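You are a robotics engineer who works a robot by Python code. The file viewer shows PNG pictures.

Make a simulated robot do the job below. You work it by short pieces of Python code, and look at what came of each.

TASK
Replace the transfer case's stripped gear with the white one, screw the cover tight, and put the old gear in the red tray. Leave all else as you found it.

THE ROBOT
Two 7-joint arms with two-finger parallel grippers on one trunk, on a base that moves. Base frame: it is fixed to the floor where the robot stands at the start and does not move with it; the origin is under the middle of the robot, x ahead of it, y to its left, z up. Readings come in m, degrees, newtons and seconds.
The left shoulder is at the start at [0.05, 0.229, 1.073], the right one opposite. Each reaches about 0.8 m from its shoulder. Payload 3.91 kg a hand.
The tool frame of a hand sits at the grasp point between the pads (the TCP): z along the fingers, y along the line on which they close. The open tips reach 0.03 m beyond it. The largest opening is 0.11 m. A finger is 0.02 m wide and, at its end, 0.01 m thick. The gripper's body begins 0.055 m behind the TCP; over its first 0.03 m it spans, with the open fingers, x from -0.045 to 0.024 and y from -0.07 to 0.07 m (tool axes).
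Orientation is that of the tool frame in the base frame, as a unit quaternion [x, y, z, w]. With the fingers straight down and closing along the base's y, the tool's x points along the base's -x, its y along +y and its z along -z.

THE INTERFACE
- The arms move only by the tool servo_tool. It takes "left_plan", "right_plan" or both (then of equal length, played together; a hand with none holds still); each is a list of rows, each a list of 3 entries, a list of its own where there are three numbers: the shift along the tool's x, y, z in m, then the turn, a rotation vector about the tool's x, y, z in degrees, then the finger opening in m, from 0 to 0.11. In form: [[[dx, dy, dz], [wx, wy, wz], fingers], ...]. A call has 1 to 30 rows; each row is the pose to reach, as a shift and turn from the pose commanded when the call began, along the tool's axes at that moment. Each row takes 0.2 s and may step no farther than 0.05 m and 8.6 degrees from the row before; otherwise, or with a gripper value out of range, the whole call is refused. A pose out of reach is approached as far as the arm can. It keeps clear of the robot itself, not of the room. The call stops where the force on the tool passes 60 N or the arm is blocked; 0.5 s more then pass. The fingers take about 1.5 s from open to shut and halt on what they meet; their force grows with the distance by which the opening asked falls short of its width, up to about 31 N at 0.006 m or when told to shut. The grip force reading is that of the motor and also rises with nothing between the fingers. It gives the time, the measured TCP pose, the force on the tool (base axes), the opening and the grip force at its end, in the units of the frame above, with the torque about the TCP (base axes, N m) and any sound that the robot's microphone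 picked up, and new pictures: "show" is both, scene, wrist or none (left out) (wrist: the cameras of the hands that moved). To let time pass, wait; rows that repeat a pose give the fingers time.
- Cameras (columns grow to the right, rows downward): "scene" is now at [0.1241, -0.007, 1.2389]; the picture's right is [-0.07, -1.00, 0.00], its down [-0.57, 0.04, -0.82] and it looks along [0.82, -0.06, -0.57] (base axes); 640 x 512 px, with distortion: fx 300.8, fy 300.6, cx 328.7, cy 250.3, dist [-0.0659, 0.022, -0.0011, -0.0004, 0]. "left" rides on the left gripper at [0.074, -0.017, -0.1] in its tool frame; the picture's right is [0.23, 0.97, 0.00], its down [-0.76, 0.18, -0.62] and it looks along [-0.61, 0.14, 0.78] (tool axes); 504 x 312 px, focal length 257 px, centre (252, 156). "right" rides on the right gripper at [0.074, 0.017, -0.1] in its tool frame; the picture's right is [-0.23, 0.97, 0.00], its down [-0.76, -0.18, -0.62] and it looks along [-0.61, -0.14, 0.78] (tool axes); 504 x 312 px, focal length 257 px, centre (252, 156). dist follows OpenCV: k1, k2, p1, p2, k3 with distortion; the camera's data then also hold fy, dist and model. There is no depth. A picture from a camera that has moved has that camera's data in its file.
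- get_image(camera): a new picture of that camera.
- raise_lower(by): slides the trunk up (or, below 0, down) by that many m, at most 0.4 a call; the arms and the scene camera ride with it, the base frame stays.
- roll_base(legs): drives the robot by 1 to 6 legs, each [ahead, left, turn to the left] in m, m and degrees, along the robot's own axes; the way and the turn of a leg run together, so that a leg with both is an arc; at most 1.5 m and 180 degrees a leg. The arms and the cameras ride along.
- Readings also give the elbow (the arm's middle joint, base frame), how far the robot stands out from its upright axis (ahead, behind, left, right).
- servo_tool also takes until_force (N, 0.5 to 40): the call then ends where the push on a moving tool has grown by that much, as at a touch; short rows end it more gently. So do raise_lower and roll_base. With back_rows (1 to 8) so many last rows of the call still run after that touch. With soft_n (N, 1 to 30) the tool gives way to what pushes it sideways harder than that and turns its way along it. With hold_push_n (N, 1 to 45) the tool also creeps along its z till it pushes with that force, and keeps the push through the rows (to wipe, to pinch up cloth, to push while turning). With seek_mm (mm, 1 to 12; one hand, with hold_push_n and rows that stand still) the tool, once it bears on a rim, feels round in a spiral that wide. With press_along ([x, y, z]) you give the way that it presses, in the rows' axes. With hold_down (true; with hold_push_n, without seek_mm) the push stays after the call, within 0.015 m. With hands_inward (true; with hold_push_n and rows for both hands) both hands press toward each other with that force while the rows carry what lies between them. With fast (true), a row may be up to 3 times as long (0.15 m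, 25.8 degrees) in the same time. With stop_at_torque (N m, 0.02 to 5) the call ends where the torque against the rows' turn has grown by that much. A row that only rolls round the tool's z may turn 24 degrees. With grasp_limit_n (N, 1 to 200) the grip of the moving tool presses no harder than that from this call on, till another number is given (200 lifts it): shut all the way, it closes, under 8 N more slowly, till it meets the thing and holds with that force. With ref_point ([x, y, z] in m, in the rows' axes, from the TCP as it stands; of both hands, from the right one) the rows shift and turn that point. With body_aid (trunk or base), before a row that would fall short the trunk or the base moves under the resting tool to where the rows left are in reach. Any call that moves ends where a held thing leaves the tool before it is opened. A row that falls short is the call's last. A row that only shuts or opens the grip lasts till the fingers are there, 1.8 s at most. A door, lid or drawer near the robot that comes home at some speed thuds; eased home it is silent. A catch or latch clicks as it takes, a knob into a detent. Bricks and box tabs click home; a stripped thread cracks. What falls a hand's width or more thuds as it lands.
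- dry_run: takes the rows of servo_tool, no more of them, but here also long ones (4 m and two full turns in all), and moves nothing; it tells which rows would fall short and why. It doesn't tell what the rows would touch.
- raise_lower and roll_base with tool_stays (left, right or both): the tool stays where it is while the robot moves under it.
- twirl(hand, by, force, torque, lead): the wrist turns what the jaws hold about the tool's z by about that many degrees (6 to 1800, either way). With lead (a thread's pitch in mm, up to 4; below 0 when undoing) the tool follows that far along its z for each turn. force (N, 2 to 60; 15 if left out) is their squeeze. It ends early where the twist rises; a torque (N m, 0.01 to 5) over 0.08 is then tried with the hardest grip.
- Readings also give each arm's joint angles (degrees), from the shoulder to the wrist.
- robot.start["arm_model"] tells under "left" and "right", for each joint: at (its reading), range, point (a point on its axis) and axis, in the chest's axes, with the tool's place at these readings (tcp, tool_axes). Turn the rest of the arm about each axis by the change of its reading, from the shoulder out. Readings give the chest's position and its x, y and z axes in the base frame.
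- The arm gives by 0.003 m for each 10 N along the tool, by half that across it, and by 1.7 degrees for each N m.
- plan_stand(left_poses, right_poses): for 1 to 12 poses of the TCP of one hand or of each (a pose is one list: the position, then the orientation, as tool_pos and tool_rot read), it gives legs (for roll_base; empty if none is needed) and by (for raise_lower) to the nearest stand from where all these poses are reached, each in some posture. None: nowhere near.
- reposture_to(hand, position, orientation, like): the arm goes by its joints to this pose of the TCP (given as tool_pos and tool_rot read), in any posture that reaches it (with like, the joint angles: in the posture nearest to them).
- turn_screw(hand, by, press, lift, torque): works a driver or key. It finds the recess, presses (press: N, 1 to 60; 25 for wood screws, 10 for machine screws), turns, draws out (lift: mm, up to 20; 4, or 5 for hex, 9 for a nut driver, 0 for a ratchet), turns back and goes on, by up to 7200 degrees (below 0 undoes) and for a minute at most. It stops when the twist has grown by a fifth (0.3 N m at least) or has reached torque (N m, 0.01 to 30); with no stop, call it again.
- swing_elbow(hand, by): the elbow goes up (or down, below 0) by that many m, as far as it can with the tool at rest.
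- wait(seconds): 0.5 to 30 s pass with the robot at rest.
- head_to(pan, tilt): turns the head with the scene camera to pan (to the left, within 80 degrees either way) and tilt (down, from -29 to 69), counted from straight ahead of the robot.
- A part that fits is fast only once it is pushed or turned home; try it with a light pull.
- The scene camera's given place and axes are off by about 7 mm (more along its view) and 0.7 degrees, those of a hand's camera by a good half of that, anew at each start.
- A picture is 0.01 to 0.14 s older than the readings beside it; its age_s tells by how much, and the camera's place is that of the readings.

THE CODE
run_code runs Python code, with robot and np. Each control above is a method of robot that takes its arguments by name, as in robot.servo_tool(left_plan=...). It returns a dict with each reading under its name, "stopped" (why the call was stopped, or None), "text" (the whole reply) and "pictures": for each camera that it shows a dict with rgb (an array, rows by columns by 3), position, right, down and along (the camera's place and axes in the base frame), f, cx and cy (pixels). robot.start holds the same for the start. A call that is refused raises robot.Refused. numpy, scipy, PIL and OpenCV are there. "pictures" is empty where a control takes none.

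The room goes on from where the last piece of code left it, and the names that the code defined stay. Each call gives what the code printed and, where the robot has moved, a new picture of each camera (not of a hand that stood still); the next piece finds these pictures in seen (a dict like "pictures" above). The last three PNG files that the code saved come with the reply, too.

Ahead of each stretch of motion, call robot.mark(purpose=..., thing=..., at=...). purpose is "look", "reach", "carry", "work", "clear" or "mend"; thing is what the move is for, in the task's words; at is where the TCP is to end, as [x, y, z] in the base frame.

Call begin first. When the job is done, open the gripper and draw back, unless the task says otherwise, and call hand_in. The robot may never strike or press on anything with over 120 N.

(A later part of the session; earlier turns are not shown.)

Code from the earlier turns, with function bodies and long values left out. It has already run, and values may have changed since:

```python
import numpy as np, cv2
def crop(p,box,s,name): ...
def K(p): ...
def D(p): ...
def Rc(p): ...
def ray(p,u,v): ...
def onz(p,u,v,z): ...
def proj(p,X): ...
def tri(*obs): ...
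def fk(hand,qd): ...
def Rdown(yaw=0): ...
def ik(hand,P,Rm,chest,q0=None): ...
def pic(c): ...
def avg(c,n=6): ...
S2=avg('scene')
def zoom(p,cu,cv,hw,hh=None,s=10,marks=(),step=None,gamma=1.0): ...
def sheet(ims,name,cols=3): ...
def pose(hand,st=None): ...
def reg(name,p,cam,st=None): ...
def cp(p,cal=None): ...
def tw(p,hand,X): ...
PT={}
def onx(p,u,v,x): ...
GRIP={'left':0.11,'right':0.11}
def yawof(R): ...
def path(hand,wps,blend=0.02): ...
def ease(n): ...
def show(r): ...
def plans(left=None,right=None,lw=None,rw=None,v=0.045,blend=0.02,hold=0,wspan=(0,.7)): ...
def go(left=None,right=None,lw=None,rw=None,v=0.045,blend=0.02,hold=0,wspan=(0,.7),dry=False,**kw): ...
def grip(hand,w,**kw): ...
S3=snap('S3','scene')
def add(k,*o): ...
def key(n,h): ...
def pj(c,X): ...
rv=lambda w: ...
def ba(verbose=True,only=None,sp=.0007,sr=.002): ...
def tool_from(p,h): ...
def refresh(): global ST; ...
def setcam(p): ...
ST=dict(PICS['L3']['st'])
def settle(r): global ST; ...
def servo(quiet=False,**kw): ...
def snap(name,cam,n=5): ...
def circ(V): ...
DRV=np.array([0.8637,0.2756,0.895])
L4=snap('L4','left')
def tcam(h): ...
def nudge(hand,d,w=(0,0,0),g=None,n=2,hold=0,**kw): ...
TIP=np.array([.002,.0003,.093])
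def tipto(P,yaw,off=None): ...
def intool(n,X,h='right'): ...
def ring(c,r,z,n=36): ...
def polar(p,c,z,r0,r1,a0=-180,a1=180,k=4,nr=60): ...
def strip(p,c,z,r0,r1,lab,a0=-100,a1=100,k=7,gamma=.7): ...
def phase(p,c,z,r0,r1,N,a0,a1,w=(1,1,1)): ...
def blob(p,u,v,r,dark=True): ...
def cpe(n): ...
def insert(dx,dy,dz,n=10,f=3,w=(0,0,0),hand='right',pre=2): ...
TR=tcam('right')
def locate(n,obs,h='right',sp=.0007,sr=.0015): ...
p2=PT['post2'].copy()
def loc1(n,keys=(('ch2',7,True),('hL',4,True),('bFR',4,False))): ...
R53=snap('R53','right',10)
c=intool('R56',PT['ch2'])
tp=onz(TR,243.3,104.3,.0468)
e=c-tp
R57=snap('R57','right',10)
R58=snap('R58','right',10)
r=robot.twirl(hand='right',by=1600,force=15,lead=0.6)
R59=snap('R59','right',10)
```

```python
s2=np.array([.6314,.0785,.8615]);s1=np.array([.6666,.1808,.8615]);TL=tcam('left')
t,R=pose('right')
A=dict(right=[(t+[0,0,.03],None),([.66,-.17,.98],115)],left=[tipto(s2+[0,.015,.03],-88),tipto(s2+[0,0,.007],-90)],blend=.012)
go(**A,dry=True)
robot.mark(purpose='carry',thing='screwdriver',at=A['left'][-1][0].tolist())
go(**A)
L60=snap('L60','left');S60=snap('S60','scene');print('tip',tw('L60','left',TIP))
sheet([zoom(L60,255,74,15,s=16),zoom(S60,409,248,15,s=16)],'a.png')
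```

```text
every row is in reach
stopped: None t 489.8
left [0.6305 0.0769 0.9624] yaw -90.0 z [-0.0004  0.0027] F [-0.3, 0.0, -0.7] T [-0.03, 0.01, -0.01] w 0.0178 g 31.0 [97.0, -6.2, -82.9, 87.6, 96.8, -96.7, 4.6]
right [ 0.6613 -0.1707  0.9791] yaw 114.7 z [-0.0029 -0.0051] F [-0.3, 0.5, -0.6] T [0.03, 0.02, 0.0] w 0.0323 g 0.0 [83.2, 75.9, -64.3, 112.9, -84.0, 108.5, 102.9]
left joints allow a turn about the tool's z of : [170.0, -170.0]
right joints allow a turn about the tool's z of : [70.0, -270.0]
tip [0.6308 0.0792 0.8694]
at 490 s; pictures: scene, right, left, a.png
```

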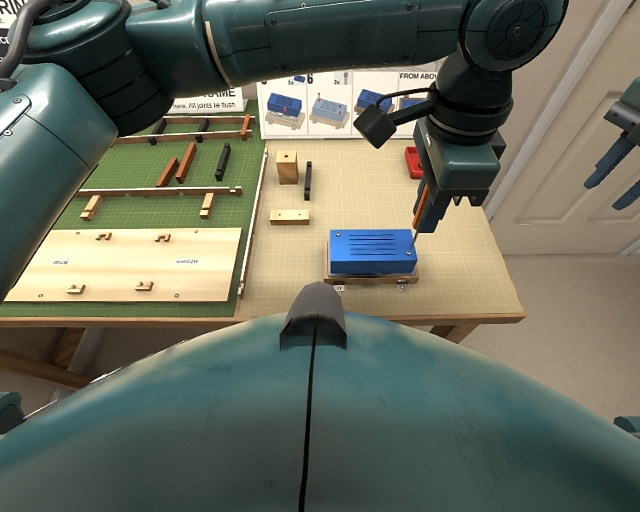

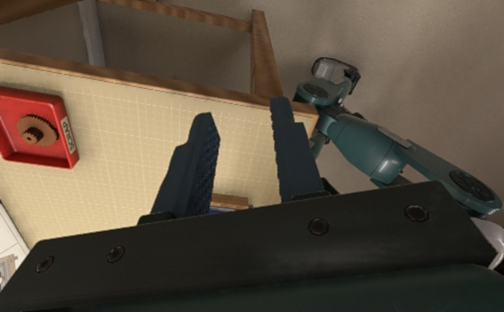

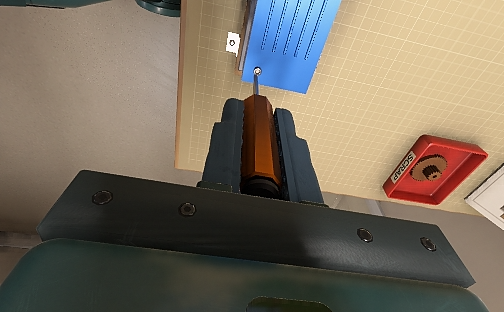

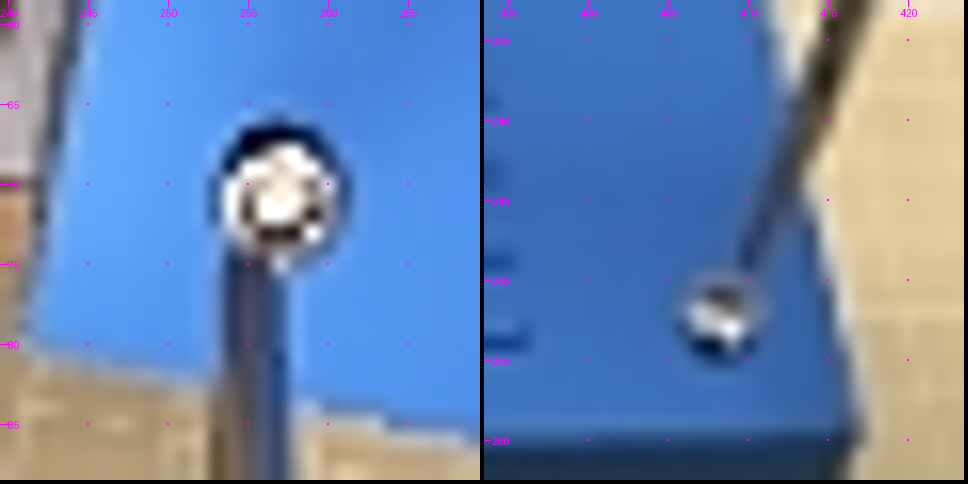

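```python
b=tri((cp('L60'),256.9,71.2),(cp('S60'),408.4,251.9));t,R=pose('left');e=R.T@(b[0]-t)-TIP;print(b,e*1000)
assert np.hypot(e[0],e[1])<.0018 and .003<e[2]<.01
robot.mark(purpose='work',thing='cover screw (near right)',at=[0.631,0.077,0.953])
r=robot.turn_screw(hand='left',by=720,press=10,lift=5);settle(r);show(ST)
L61=snap('L61','left');S61=snap('S61','scene');print('tip',tw('L61','left',TIP))
sheet([zoom(L61,255,72,20,s=14),zoom(S61,409,247,20,s=14)],'a.png')
```

```text
(array([0.6322, 0.0786, 0.8601]), [array([-0.1,  0.6]), array([-0.3,  0.1])]) [-0.6045  1.4156  9.2624]
stopped: the driver slides in the grip t 505.3
left [0.6307 0.0797 0.9507] yaw 136.0 z [-0.0112  0.0125] F [0.4, 0.4, -0.4] T [-0.02, 0.0, 0.01] w 0.019 g 30.9 [91.1, -6.5, -79.3, 88.1, 91.4, -101.3, -129.0]
right [ 0.6612 -0.1704  0.9791] yaw 114.7 z [-0.003  -0.0053] F [-0.3, 0.1, -0.3] T [0.03, -0.02, 0.03] w 0.0323 g 0.0 [83.2, 75.9, -64.3, 112.9, -84.0, 108.6, 103.0]
turned : 91.0
tip [0.6309 0.0792 0.8577]
at 505 s; pictures: scene, left, a.png
```

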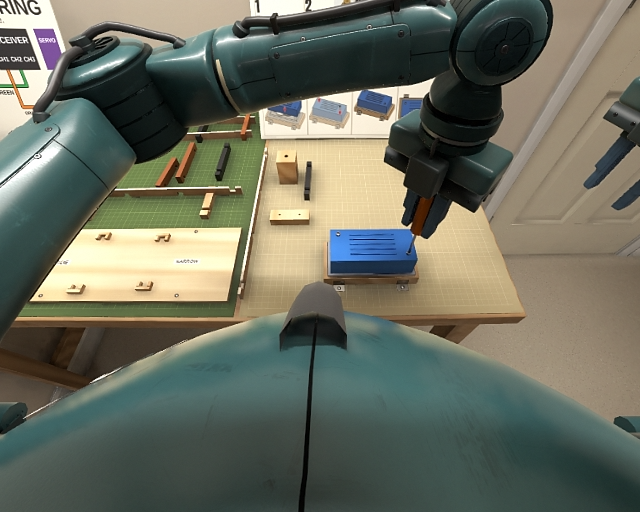

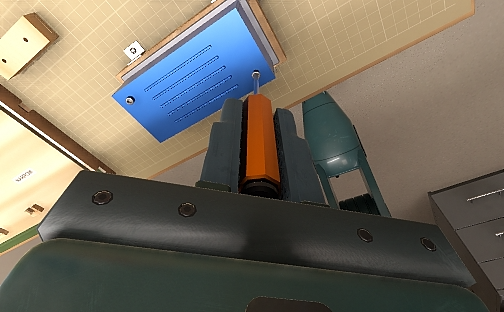

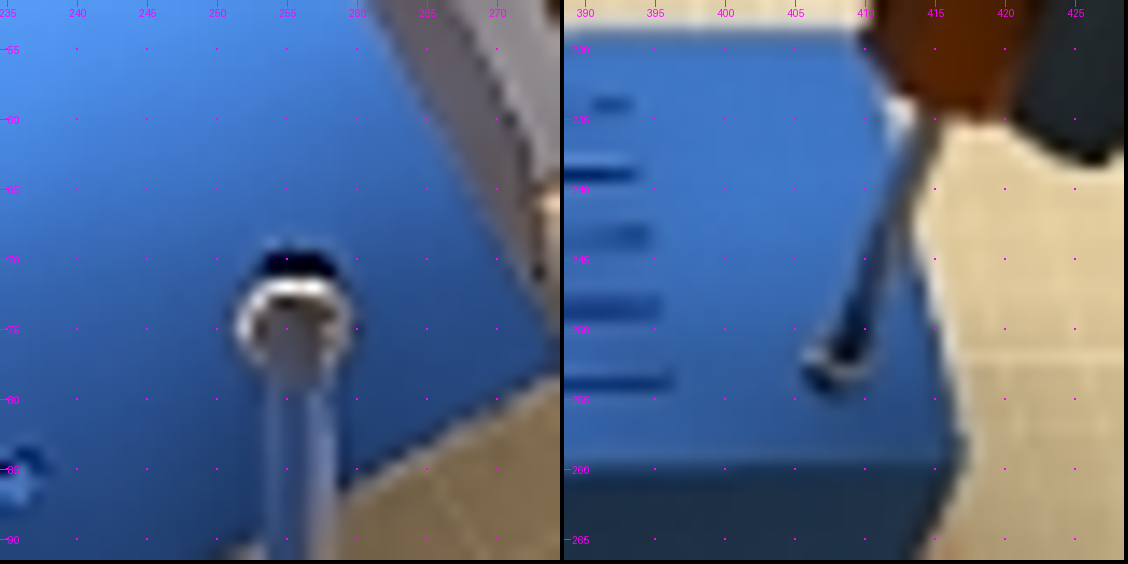

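```python
print(r['text'])
sheet([zoom(p,258,135,40,70,s=7,gamma=.6) for p in(L60,L61)],'a.png')
sheet([zoom(S61,420,220,30,40,s=12,gamma=.6)],'b.png')
b=tri((cp('L61'),255.4,74.9),(cp('S61'),408.4,251.8));t,R=pose('left');print(b,R.T@(b[0]-t))
```

```text
t: 505.3
left_tool_pos: [0.6298, 0.0796, 0.9504]
left_tool_rot: [0.927, -0.374, -0.008, -0.004]
left_wrist_force: [0.4, 0.4, -0.4]
left_torque: [-0.02, 0.0, 0.01]
left_width: 0.019
left_grasp_force: 30.9
left_joint angles: [91.1, -6.5, -79.3, 88.1, 91.4, -101.3, -129.0]
left_elbow: [0.6348, 0.3731, 1.0851]
right_tool_pos: [0.6611, -0.1701, 0.9791]
right_tool_rot: [0.842, -0.539, 0.0, 0.003]
right_wrist_force: [-0.3, 0.1, -0.3]
right_torque: [0.03, -0.02, 0.03]
right_width: 0.0323
right_grasp_force: 0.0
right_joint angles: [83.2, 75.9, -64.3, 112.9, -84.0, 108.6, 103.0]
right_elbow: [0.424, -0.3248, 1.0736]
trunk travel left (down, up): [-0.296, 0.207]
robot x, y, heading: [0.2834, 0.1994, -0.2]
stands out: [0.441, 0.295, 0.295, 0.591]
chest position: [0.2807, 0.1988, 1.0755]
chest axes: [[1.0, -0.0001, 0.0], [0.0001, 1.0, 0.0], [0.0, 0.0, 1.0]]
head pan, tilt: [0.0, 54.9]
turned: 91.0
stopped: the driver slides in the grip
(array([0.632 , 0.0784, 0.8606]), [array([ 0.3, -0. ]), array([-0.1, -0.1])]) [0.0033 0.0001 0.0901]
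at 505 s; pictures: a.png, b.png
```

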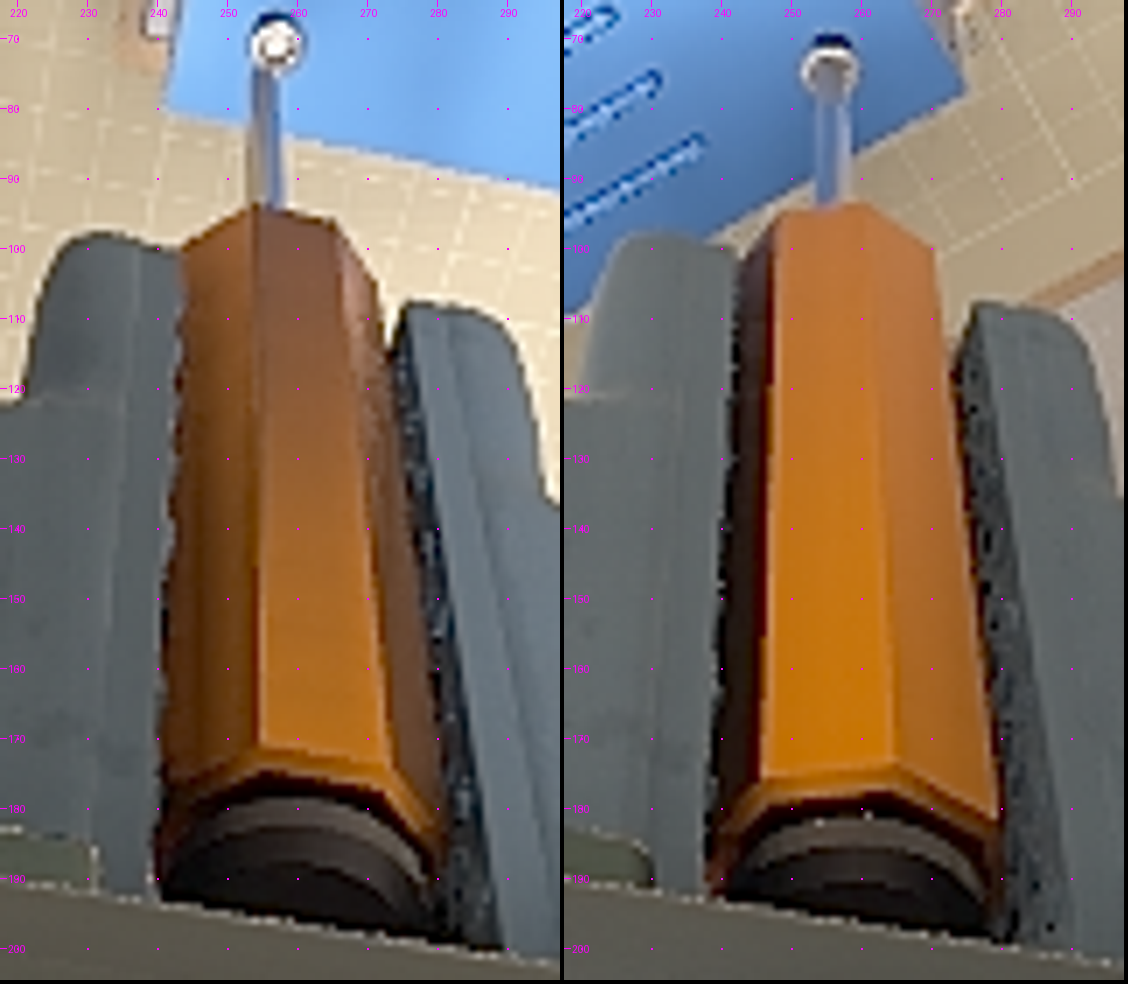

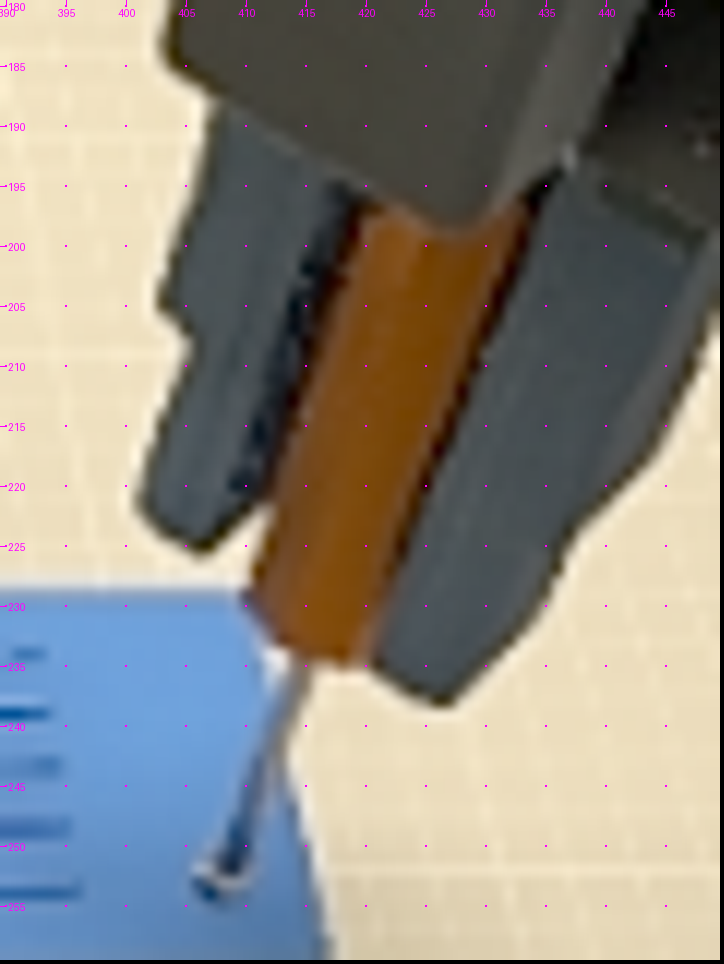

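```python
TIP=np.array([.0028,.0002,.0925])
def twist(deg,n,hold=3,push=8,**kw):
    rows=[[[0,0,0],[0,0,0],0.0]]*2+[[[0,0,0],[0,0,deg*k/n],0.0] for k in range(1,n+1)]
    return servo(left_plan=rows+[rows[-1]]*hold,ref_point=TIP.tolist(),hold_push_n=push,**kw)
r=twist(10,3)
L62=snap('L62','left')
sheet([zoom(p,258,125,40,60,s=7,gamma=.6) for p in(L61,L62)],'a.png')
```

```text
stopped: None t 507.2
left [0.6312 0.0801 0.9503] yaw 126.5 z [-0.0085  0.0112] F [-0.5, -0.3, 9.2] T [0.07, -0.02, 0.24] w 0.019 g 30.7 [90.8, -6.5, -79.1, 88.0, 91.0, -101.4, -138.7]
right [ 0.6609 -0.1702  0.9793] yaw 114.7 z [-0.0022 -0.0045] F [-0.6, 0.3, 0.4] T [-0.03, 0.02, 0.02] w 0.0323 g 0.1 [83.2, 75.9, -64.3, 112.9, -84.0, 108.5, 102.9]
left_mean force : [-0.09, 0.14, 7.55]
right_mean force : [-0.04, 0.11, -0.19]
left joints allow a turn about the tool's z of : [30.0, -310.0]
at 507 s; pictures: scene, left, a.png
```

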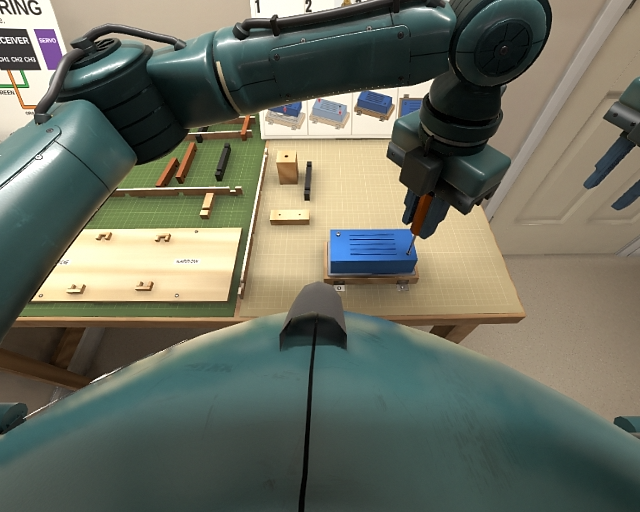

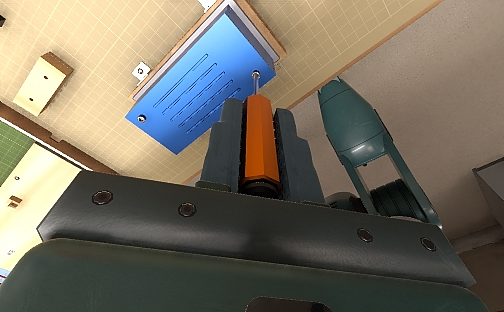

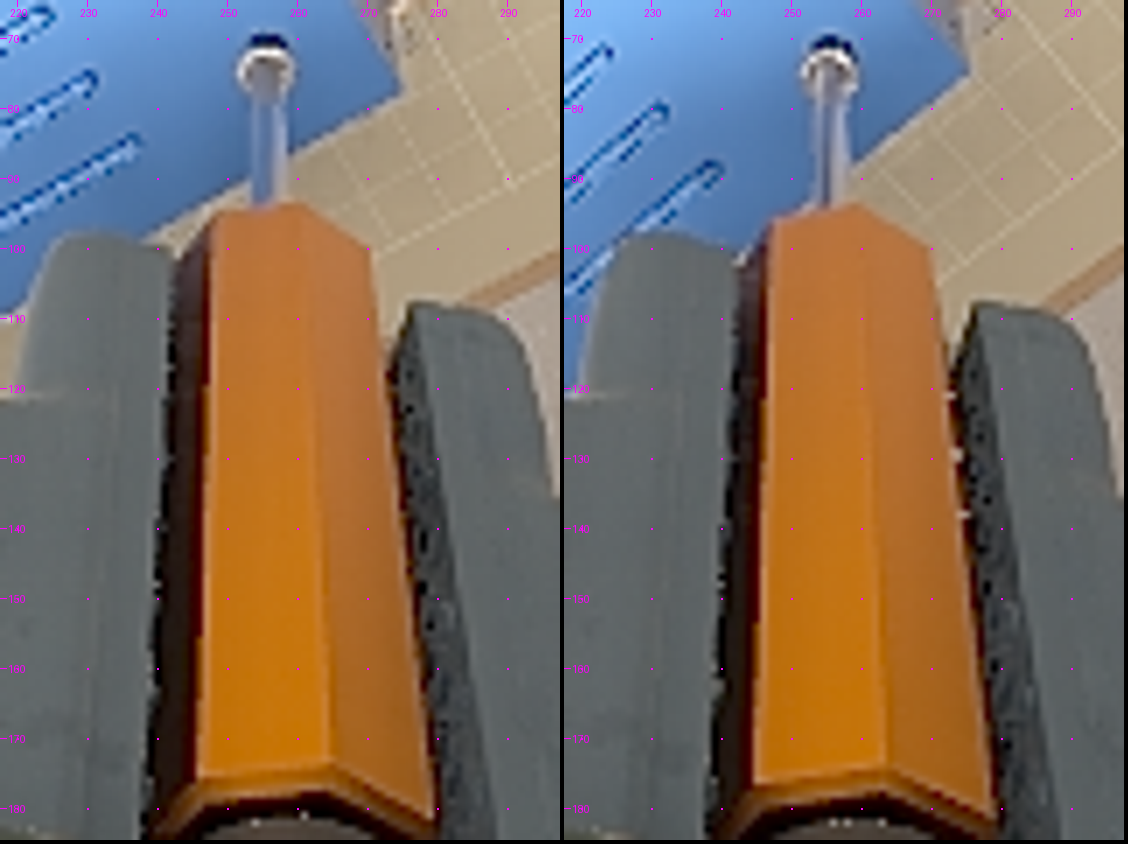

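```python
def hang(p):
    # angle of the handle's front edges in the tool frame, from the silhouette of its lower end
    a=np.asarray(p['rgb'],float);s=a[140:160,240:278,:].sum(2).mean(0);d=np.abs(np.diff(s));return [(round(240.5+i,1),int(d[i])) for i in range(1,len(d)-1) if d[i]>d[i-1] and d[i]>=d[i+1] and d[i]>8]
r=twist(24,8,hold=2,stop_at_torque=0.4)
L63=snap('L63','left');print(hang(L60),hang(L61),hang(L62),hang(L63),sep='\n')
sheet([zoom(p,258,125,40,60,s=7,gamma=.6) for p in(L60,L62,L63)],'a.png')
```

```text
stopped: None t 510.2
left [0.632  0.079  0.9501] yaw 102.6 z [-0.0073  0.0146] F [-1.8, -0.1, 6.9] T [0.07, -0.04, 0.37] w 0.0177 g 30.7 [90.4, -6.7, -78.8, 87.7, 90.4, -101.9, -162.9]
right [ 0.6609 -0.1703  0.9791] yaw 114.7 z [-0.0027 -0.0053] F [1.0, 1.1, 0.3] T [0.01, 0.0, 0.0] w 0.0323 g 0.1 [83.2, 75.9, -64.3, 112.9, -84.0, 108.5, 103.0]
left_mean force : [-1.02, -0.69, 7.08]
right_mean force : [0.22, 0.11, -0.11]
left joints allow a turn about the tool's z of : [0.0, -340.0]
[(242.5, 20), (246.5, 12), (249.5, 11), (252.5, 11), (254.5, 154), (271.5, 76), (273.5, 9)]
[(246.5, 240), (263.5, 46)]
[(245.5, 222), (262.5, 45), (275.5, 83)]
[(243.5, 30), (248.5, 16), (252.5, 187), (269.5, 136)]
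at 510 s; pictures: scene, left, a.png
```

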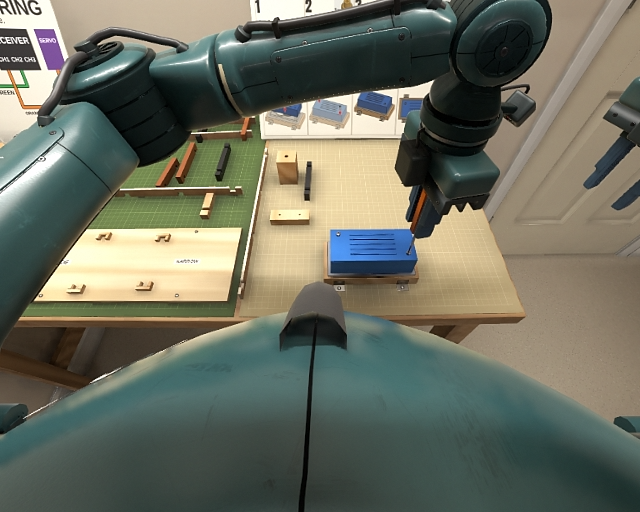

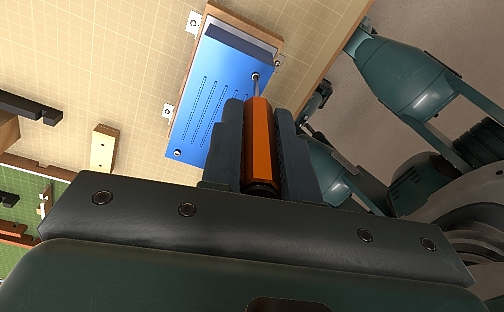

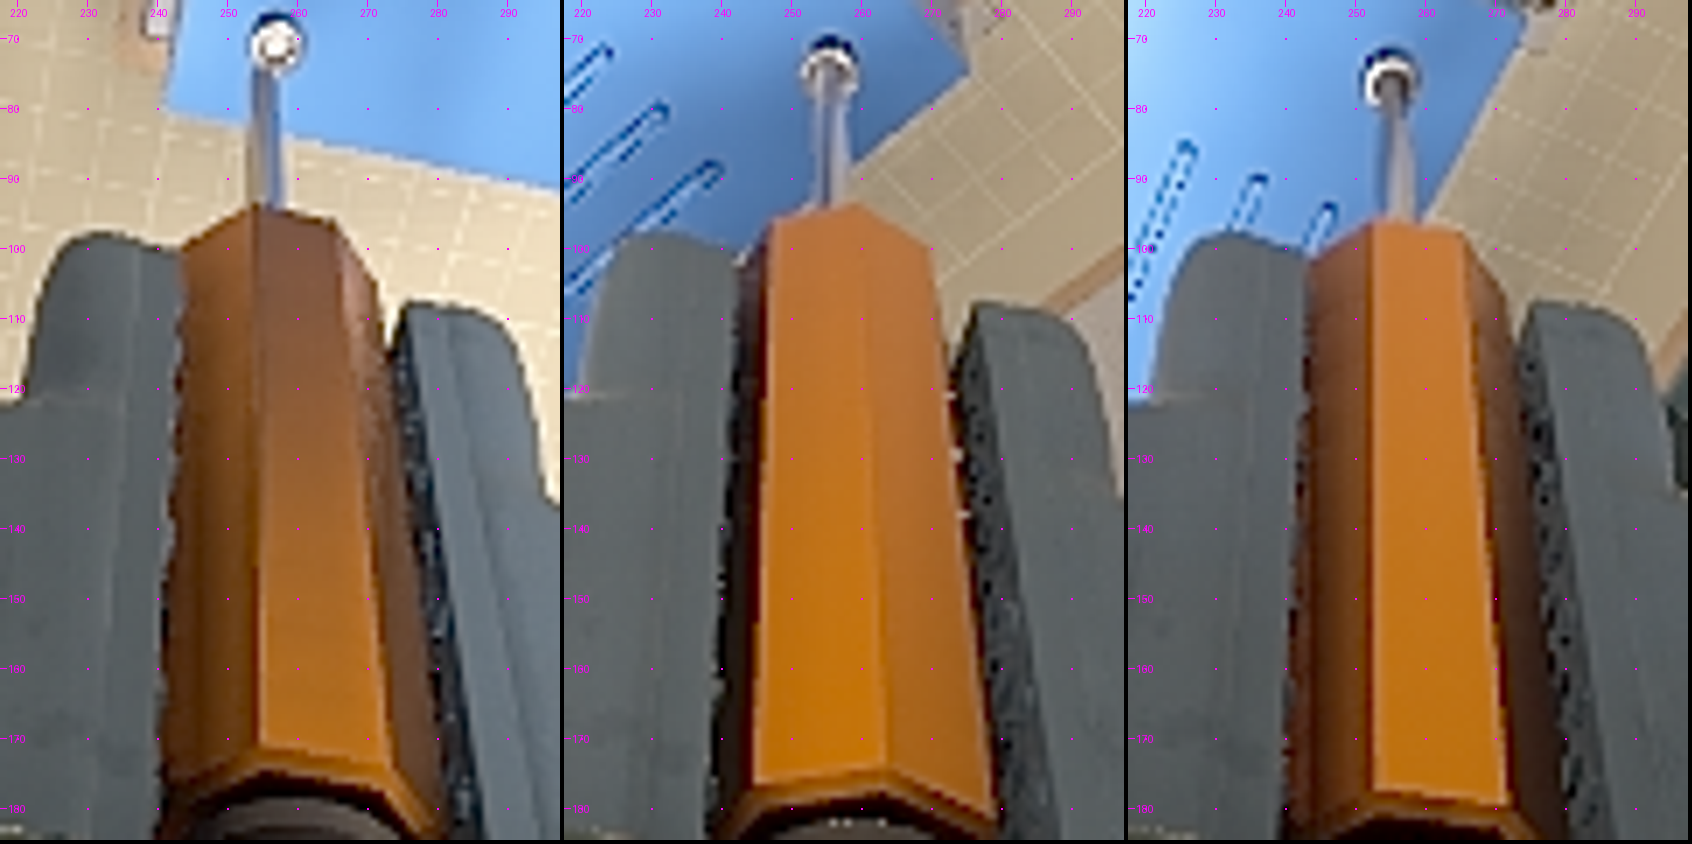

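```python
S63=snap('S63','scene');b=tri((cp('L63'),255,76.2),(cp('S63'),408.4,251.8));t,R=pose('left');print(b,R.T@(b[0]-t))
TIP=np.array([.0015,.0001,.0915])
servo(left_plan=[[[0,0,-.001],[0,0,-4],0.0],[[0,0,-.0025],[0,0,-6],0.0],[[0,0,-.006],[0,0,-6],0.0],[[0,0,-.014],[0,0,-6],0.0]],ref_point=TIP.tolist())
A=dict(left=[tipto(s2+[0,.003,.022],115),tipto(s1+[0,0,.02],-97),tipto(s1+[0,0,.0065],-90)],blend=.01)
robot.mark(purpose='carry',thing='screwdriver',at=A['left'][-1][0].tolist())
go(**A)
L64=snap('L64','left');S64=snap('S64','scene',10);print('tip',tw('L64','left',TIP))
sheet([zoom(L64,255,76,15,s=16),zoom(S64,338,228,15,s=16),zoom(L64,258,125,40,60,s=5,gamma=.6)],'a.png')
```

```text
(array([0.632 , 0.0781, 0.8604]), [array([ 0., -0.]), array([-0., -0.])]) [ 0.0023 -0.0002  0.0897]
stopped: None t 511.5
left [0.6317 0.0802 0.9604] yaw 107.7 z [-0.0121  0.0109] F [-0.4, 0.4, -0.8] T [-0.03, 0.01, -0.02] w 0.0177 g 31.3 [94.0, -6.2, -80.4, 87.6, 94.4, -99.9, -157.7]
right [ 0.6615 -0.1704  0.9791] yaw 114.7 z [-0.0029 -0.0052] F [-0.5, -1.2, 0.3] T [0.02, 0.03, 0.04] w 0.0323 g 0.0 [83.6, 75.9, -64.6, 112.9, -83.9, 108.6, 103.0]
left joints allow a turn about the tool's z of : [10.0, -360.0]
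stopped: None t 516.4
left [0.6672 0.181  0.959 ] yaw -89.9 z [-0.0031 -0.005 ] F [-0.6, -0.6, -0.8] T [-0.03, 0.05, 0.01] w 0.0177 g 30.8 [98.0, 13.0, -85.2, 99.7, 99.0, -95.0, -2.5]
right [ 0.6611 -0.1707  0.9793] yaw 114.7 z [-0.0029 -0.0052] F [-0.8, -0.3, 0.2] T [-0.02, 0.03, 0.01] w 0.0323 g 0.0 [83.6, 75.9, -64.5, 112.9, -83.9, 108.6, 102.9]
left joints allow a turn about the tool's z of : [170.0, -210.0]
tip [0.667  0.182  0.8675]
at 516 s; pictures: scene, left, a.png
```

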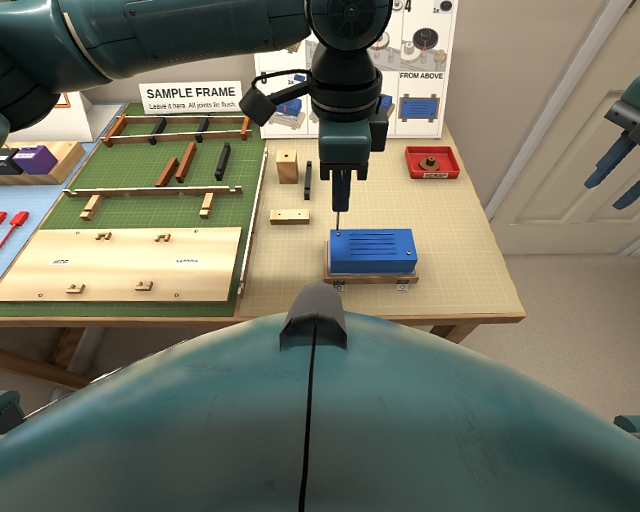

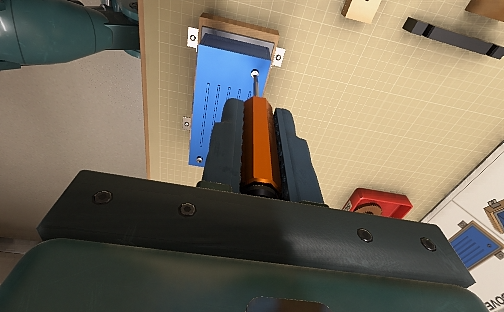

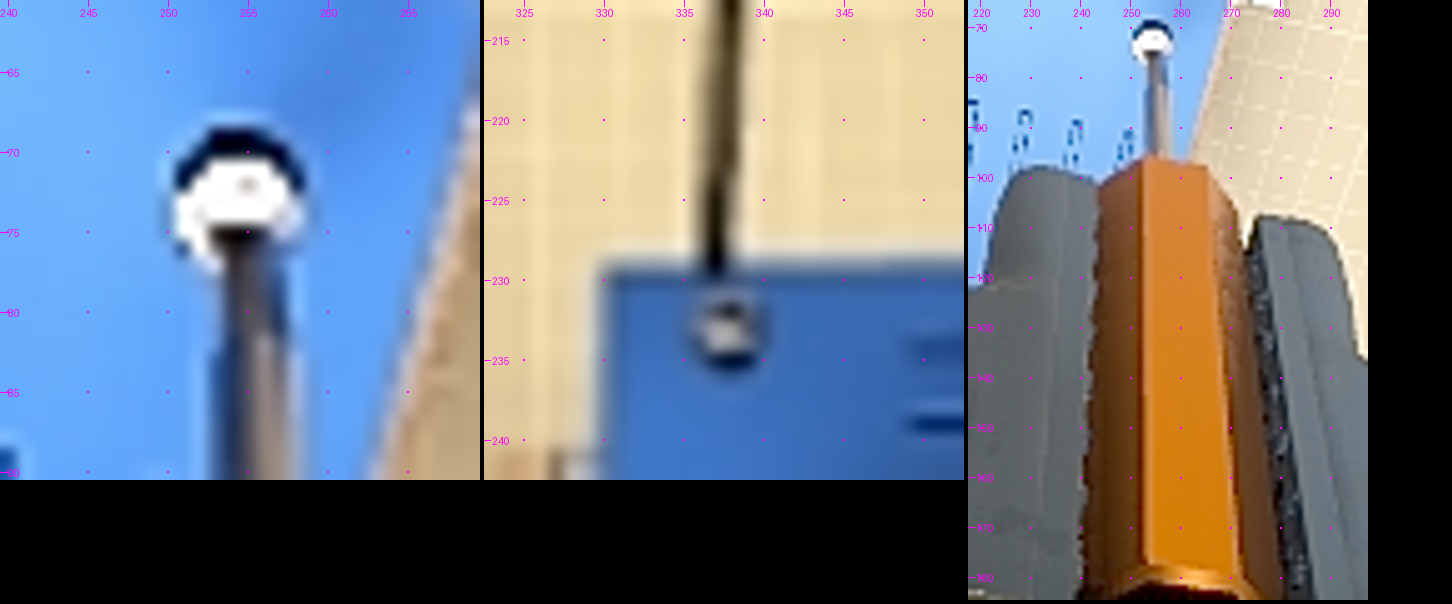

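```python
a=tri((cp('L64'),255.0,76.0),(cp('S64'),336.9,229.5));b=tri((cp('L64'),254.3,73.6),(cp('S64'),337.7,232.7));t,R=pose('left');e=R.T@(b[0]-a[0]);print(a,b,e*1000,R.T@(a[0]-t))
assert np.hypot(e[0],e[1])<.002 and .003<e[2]<.01
robot.mark(purpose='work',thing='cover screw (far left)',at=[s1[0],s1[1],0.951])
r=robot.turn_screw(hand='left',by=720,press=10,lift=5,torque=0.35);settle(r);show(ST)
L65=snap('L65','left');S65=snap('S65','scene');print('tip',tw('L65','left',TIP),hang(L64),hang(L65))
sheet([zoom(L65,255,76,15,s=16),zoom(S65,338,228,15,s=16),zoom(L65,258,125,40,60,s=5,gamma=.6)],'a.png')
```

```text
(array([0.667 , 0.1823, 0.8685]), [array([0.1, 0.4]), array([-0.2,  0.1])]) (array([0.6668, 0.1811, 0.861 ]), [array([0.1, 0.6]), array([-0.3,  0.2])]) [-1.2082 -0.1857  7.5429] [0.0018 0.     0.0905]
stopped: the twist has grown t 551.2
left [0.6663 0.1806 0.9502] yaw -86.0 z [ 0.0056 -0.0197] F [0.8, -0.5, 0.8] T [-0.01, -0.01, 0.05] w 0.0177 g 30.6 [95.1, 13.5, -83.6, 100.9, 96.1, -95.3, 2.1]
right [ 0.661  -0.1706  0.9794] yaw 114.7 z [-0.003  -0.0052] F [0.2, -0.1, 0.3] T [0.0, 0.0, -0.02] w 0.0323 g 0.1 [83.7, 75.8, -64.5, 112.8, -83.8, 108.8, 103.0]
turned : 170.0
tip [0.6668 0.1803 0.8587] [(241.5, 74), (252.5, 150), (267.5, 8), (269.5, 140)] [(241.5, 57), (244.5, 10), (249.5, 8), (253.5, 166), (267.5, 8), (269.5, 124)]
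at 551 s; pictures: scene, left, a.png
```

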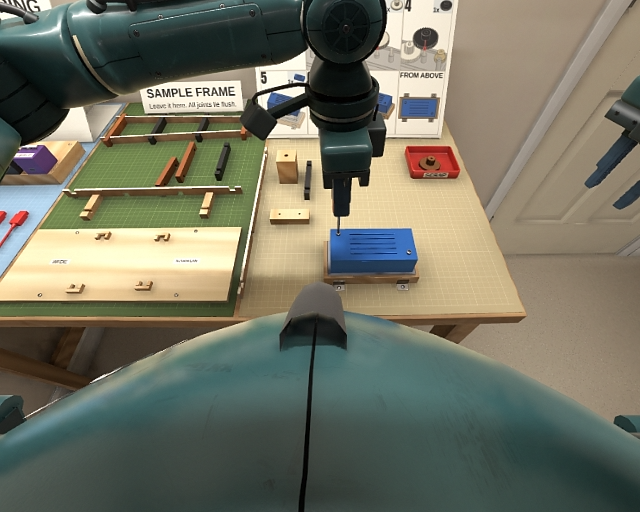

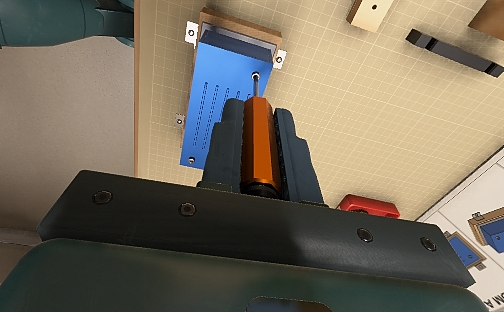

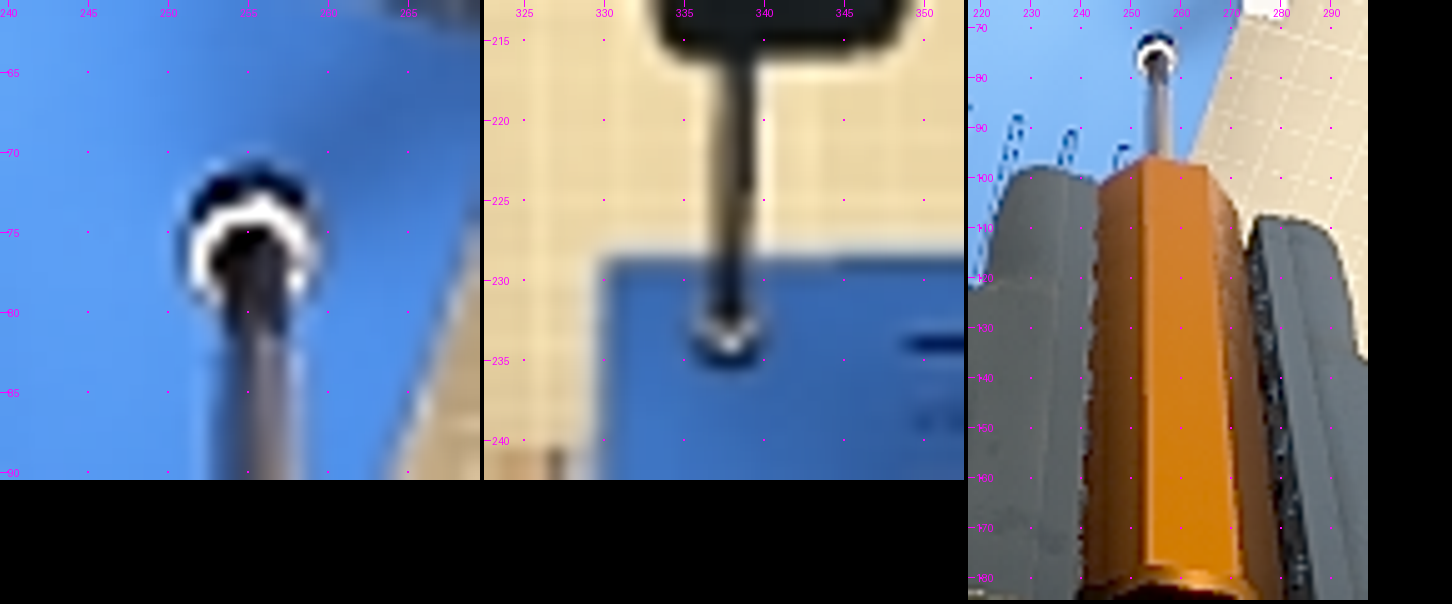

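```python
TIP=np.array([.0018,0,.091])
r=twist(15,5,hold=2,stop_at_torque=0.4)
L66=snap('L66','left');print(hang(L65),hang(L66),sep='\n')
```

```text
stopped: None t 554.3
left [0.6659 0.1803 0.9504] yaw -99.8 z [ 0.0019 -0.0221] F [0.0, 1.0, 8.8] T [0.07, 0.27, 0.37] w 0.018 g 31.1 [94.3, 13.5, -82.9, 100.8, 95.7, -95.9, -11.9]
right [ 0.6602 -0.1696  0.9799] yaw 114.8 z [-0.0021 -0.004 ] F [0.5, 0.0, -0.2] T [0.01, -0.01, -0.03] w 0.0323 g 0.1 [83.7, 75.9, -64.5, 112.9, -83.8, 108.7, 102.9]
left_mean force : [-0.58, 0.94, 7.23]
right_mean force : [0.28, 0.05, -0.34]
left joints allow a turn about the tool's z of : [160.0, -220.0]
[(241.5, 57), (244.5, 10), (249.5, 8), (253.5, 166), (267.5, 8), (269.5, 124)]
[(241.5, 79), (247.5, 9), (252.5, 220), (269.5, 130)]
at 554 s; pictures: scene, left
```

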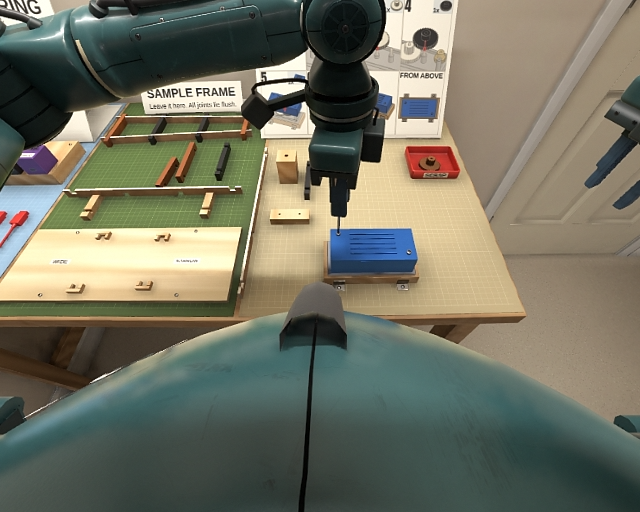

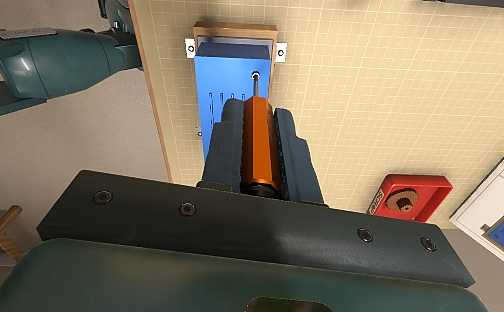

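```python
servo(left_plan=[[[0,0,-.001],[0,0,-4],0.0],[[0,0,-.0025],[0,0,-6],0.0],[[0,0,-.006],[0,0,-6],0.0],[[0,0,-.014],[0,0,-6],0.0]],ref_point=TIP.tolist(),quiet=True)
HOLE=np.array([.8636,.2757,.8535])
A=dict(left=[tipto(s1+[0.003,0,.028],-96),tipto(HOLE+[0,0,.032],-111),tipto(HOLE+[0,0,.007],-112)],blend=.012,v=.04)
robot.mark(purpose='carry',thing='screwdriver',at=DRV.tolist())
go(**A)
L67=snap('L67','left');S67=snap('S67','scene',10);print('tip',tw('L67','left',TIP))
sheet([zoom(L67,255,76,15,s=16,marks=[(255,76)]),zoom(S67,285,152,15,s=16),zoom(S64,285,152,15,s=16)],'a.png')
```

```text
stopped: None t 557.8
left [0.8626 0.2737 0.9501] yaw -111.7 z [-0.0079  0.0059] F [0.7, 0.4, -0.5] T [0.02, 0.02, 0.02] w 0.0179 g 31.0 [94.0, 10.8, -83.7, 55.3, 89.3, -98.5, -67.0]
right [ 0.6608 -0.1696  0.9791] yaw 114.7 z [-0.0032 -0.0042] F [-0.1, 0.1, 0.9] T [0.0, 0.0, -0.01] w 0.0323 g 0.1 [83.6, 75.9, -64.5, 112.9, -83.9, 108.6, 102.9]
left joints allow a turn about the tool's z of : [100.0, -240.0]
tip [0.8626 0.2759 0.8591]
at 558 s; pictures: scene, left, a.png
```

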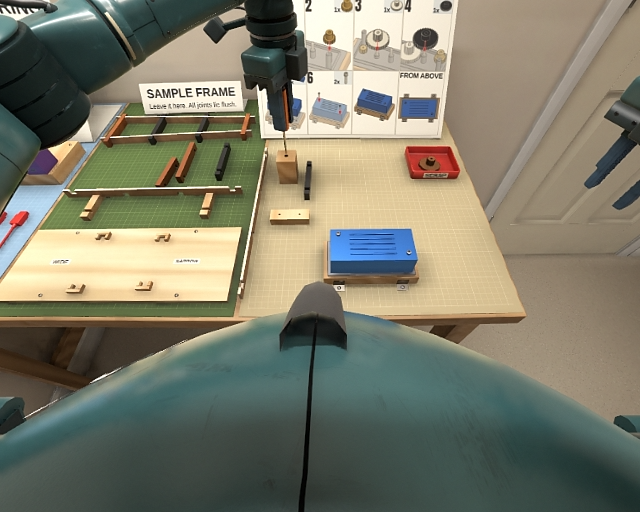

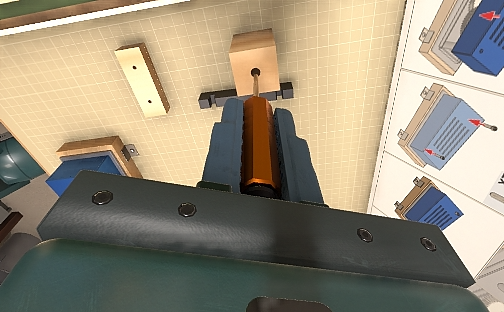

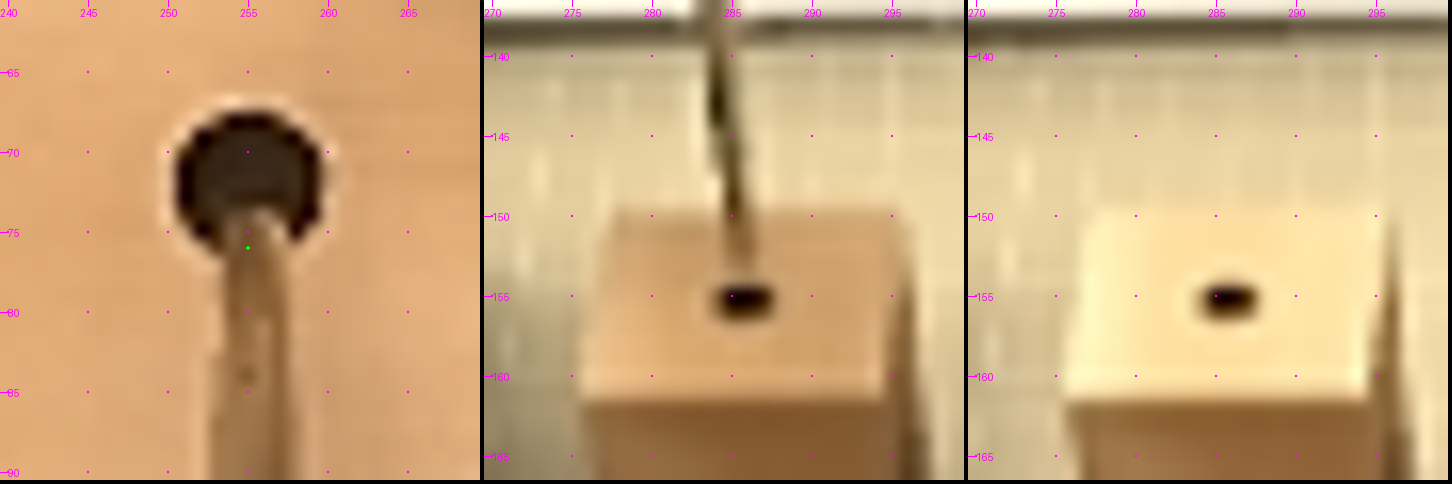

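```python
t,R=pose('left')
r=go(left=[([t[0]+.0005,t[1]+.0012,.889],-112)],v=.005,until_force=3)
L68=snap('L68','left');S68=snap('S68','scene')
sheet([zoom(L68,258,120,50,60,s=5,gamma=.7),zoom(L4,258,120,50,60,s=5,gamma=.7),zoom(S68,285,150,20,s=14)],'a.png')
```

```text
stopped: stopped in row 14 (left hand): the force on the tool changed by as much as was asked; the commanded pose now lies on the row's line, as far along as the tool got t 561.1
left [0.864  0.2732 0.8945] yaw -112.0 z [0.0003 0.0016] F [0.6, 0.0, 0.6] T [-0.01, 0.02, 0.0] w 0.0179 g 30.9 [88.5, 11.8, -85.8, 57.2, 86.6, -92.6, -66.7]
right [ 0.6608 -0.1696  0.979 ] yaw 114.7 z [-0.0033 -0.0041] F [-0.7, -1.1, 0.7] T [0.01, 0.01, -0.05] w 0.0323 g 0.0 [83.3, 76.0, -64.7, 113.1, -84.1, 108.2, 102.9]
left joints allow a turn about the tool's z of : [100.0, -240.0]
stopped in row 14 (left hand) : the force on the tool changed by as much as was asked; the commanded pose now lies on the row's line, as far along as the tool got
at 561 s; pictures: scene, left, a.png
```

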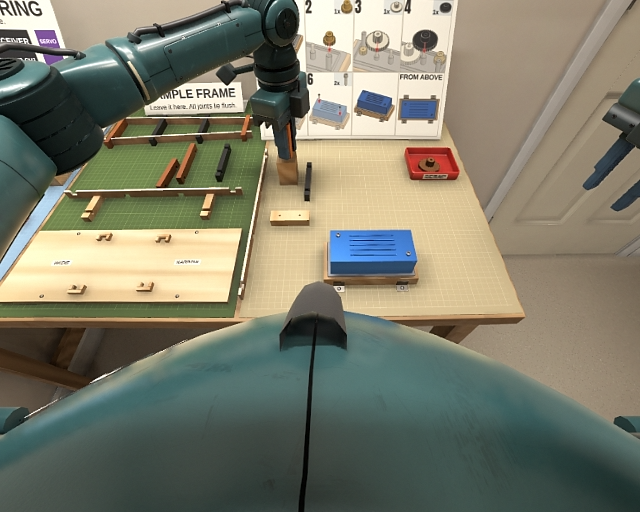

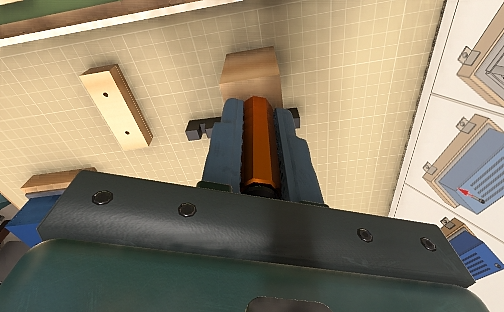

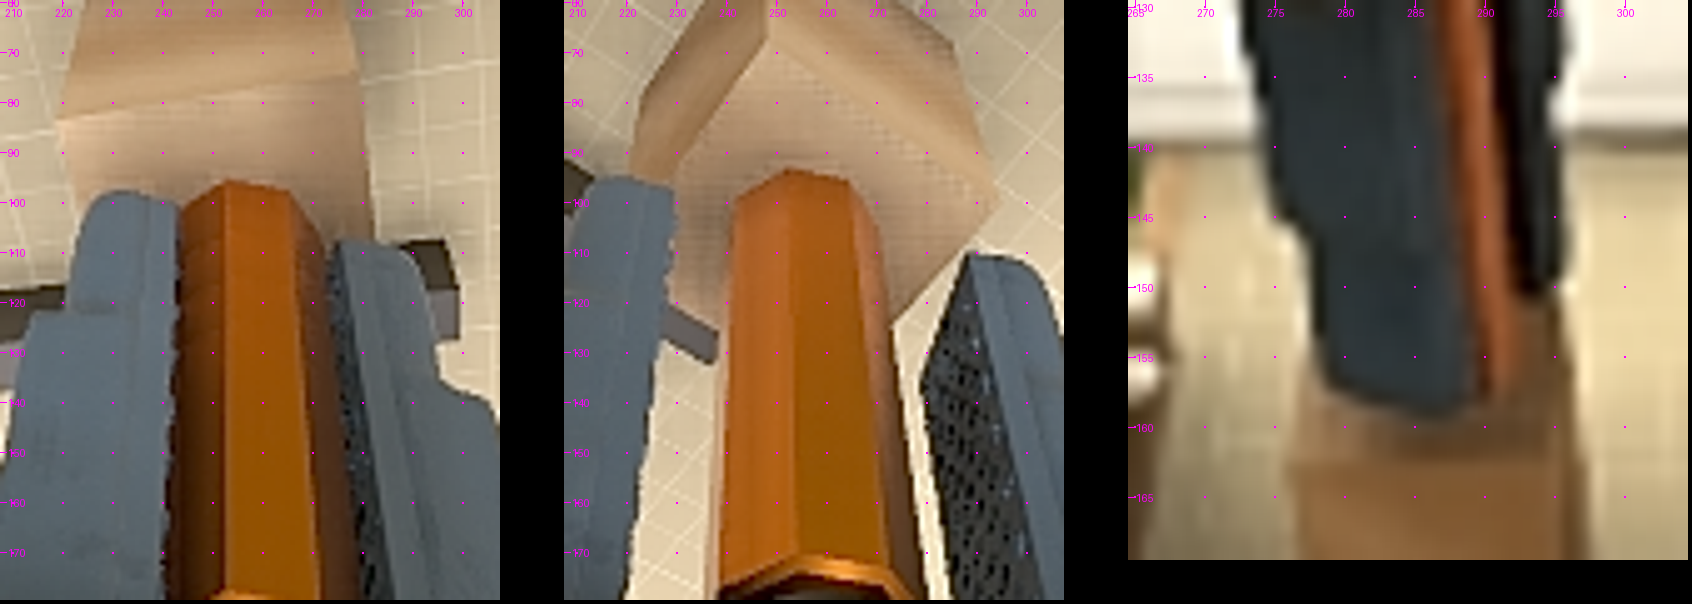

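```python
robot.mark(purpose='clear',thing='screwdriver',at=[.64,.43,1.01])
grip('left',0.04,quiet=True)
t,R=pose('left')
go(left=[([t[0],t[1],.995],None),([.64,.43,1.01],-90)],lw=.08,wspan=(.3,1),blend=.015,v=.04)
S69=snap('S69','scene',10)
sheet([zoom(S2,370,200,135,100,s=3,step=1000),zoom(S69,370,200,135,100,s=3,step=1000),zoom(S3,135,210,135,100,s=3,step=1000),zoom(S69,135,210,135,100,s=3,step=1000)],'a.png',2)
sheet([zoom(S2,372,253,50,30,s=10,gamma=.8),zoom(S69,372,255,50,30,s=10,gamma=.8)],'b.png',1)
```

```text
stopped: None t 564.9
left [0.6396 0.4325 1.0084] yaw -90.2 z [ 0.0009 -0.0039] F [0.2, -1.3, 0.0] T [0.05, 0.02, 0.01] w 0.0807 g 0.0 [100.7, 59.8, -77.8, 122.0, 106.4, -104.9, -25.2]
right [ 0.6609 -0.1696  0.979 ] yaw 114.7 z [-0.0033 -0.0042] F [0.0, 0.7, 0.4] T [0.0, 0.0, 0.01] w 0.0323 g 0.2 [83.3, 76.0, -64.7, 113.0, -84.1, 108.2, 102.9]
left joints allow a turn about the tool's z of : [150.0, -200.0]
at 565 s; pictures: scene, left, a.png, b.png
```

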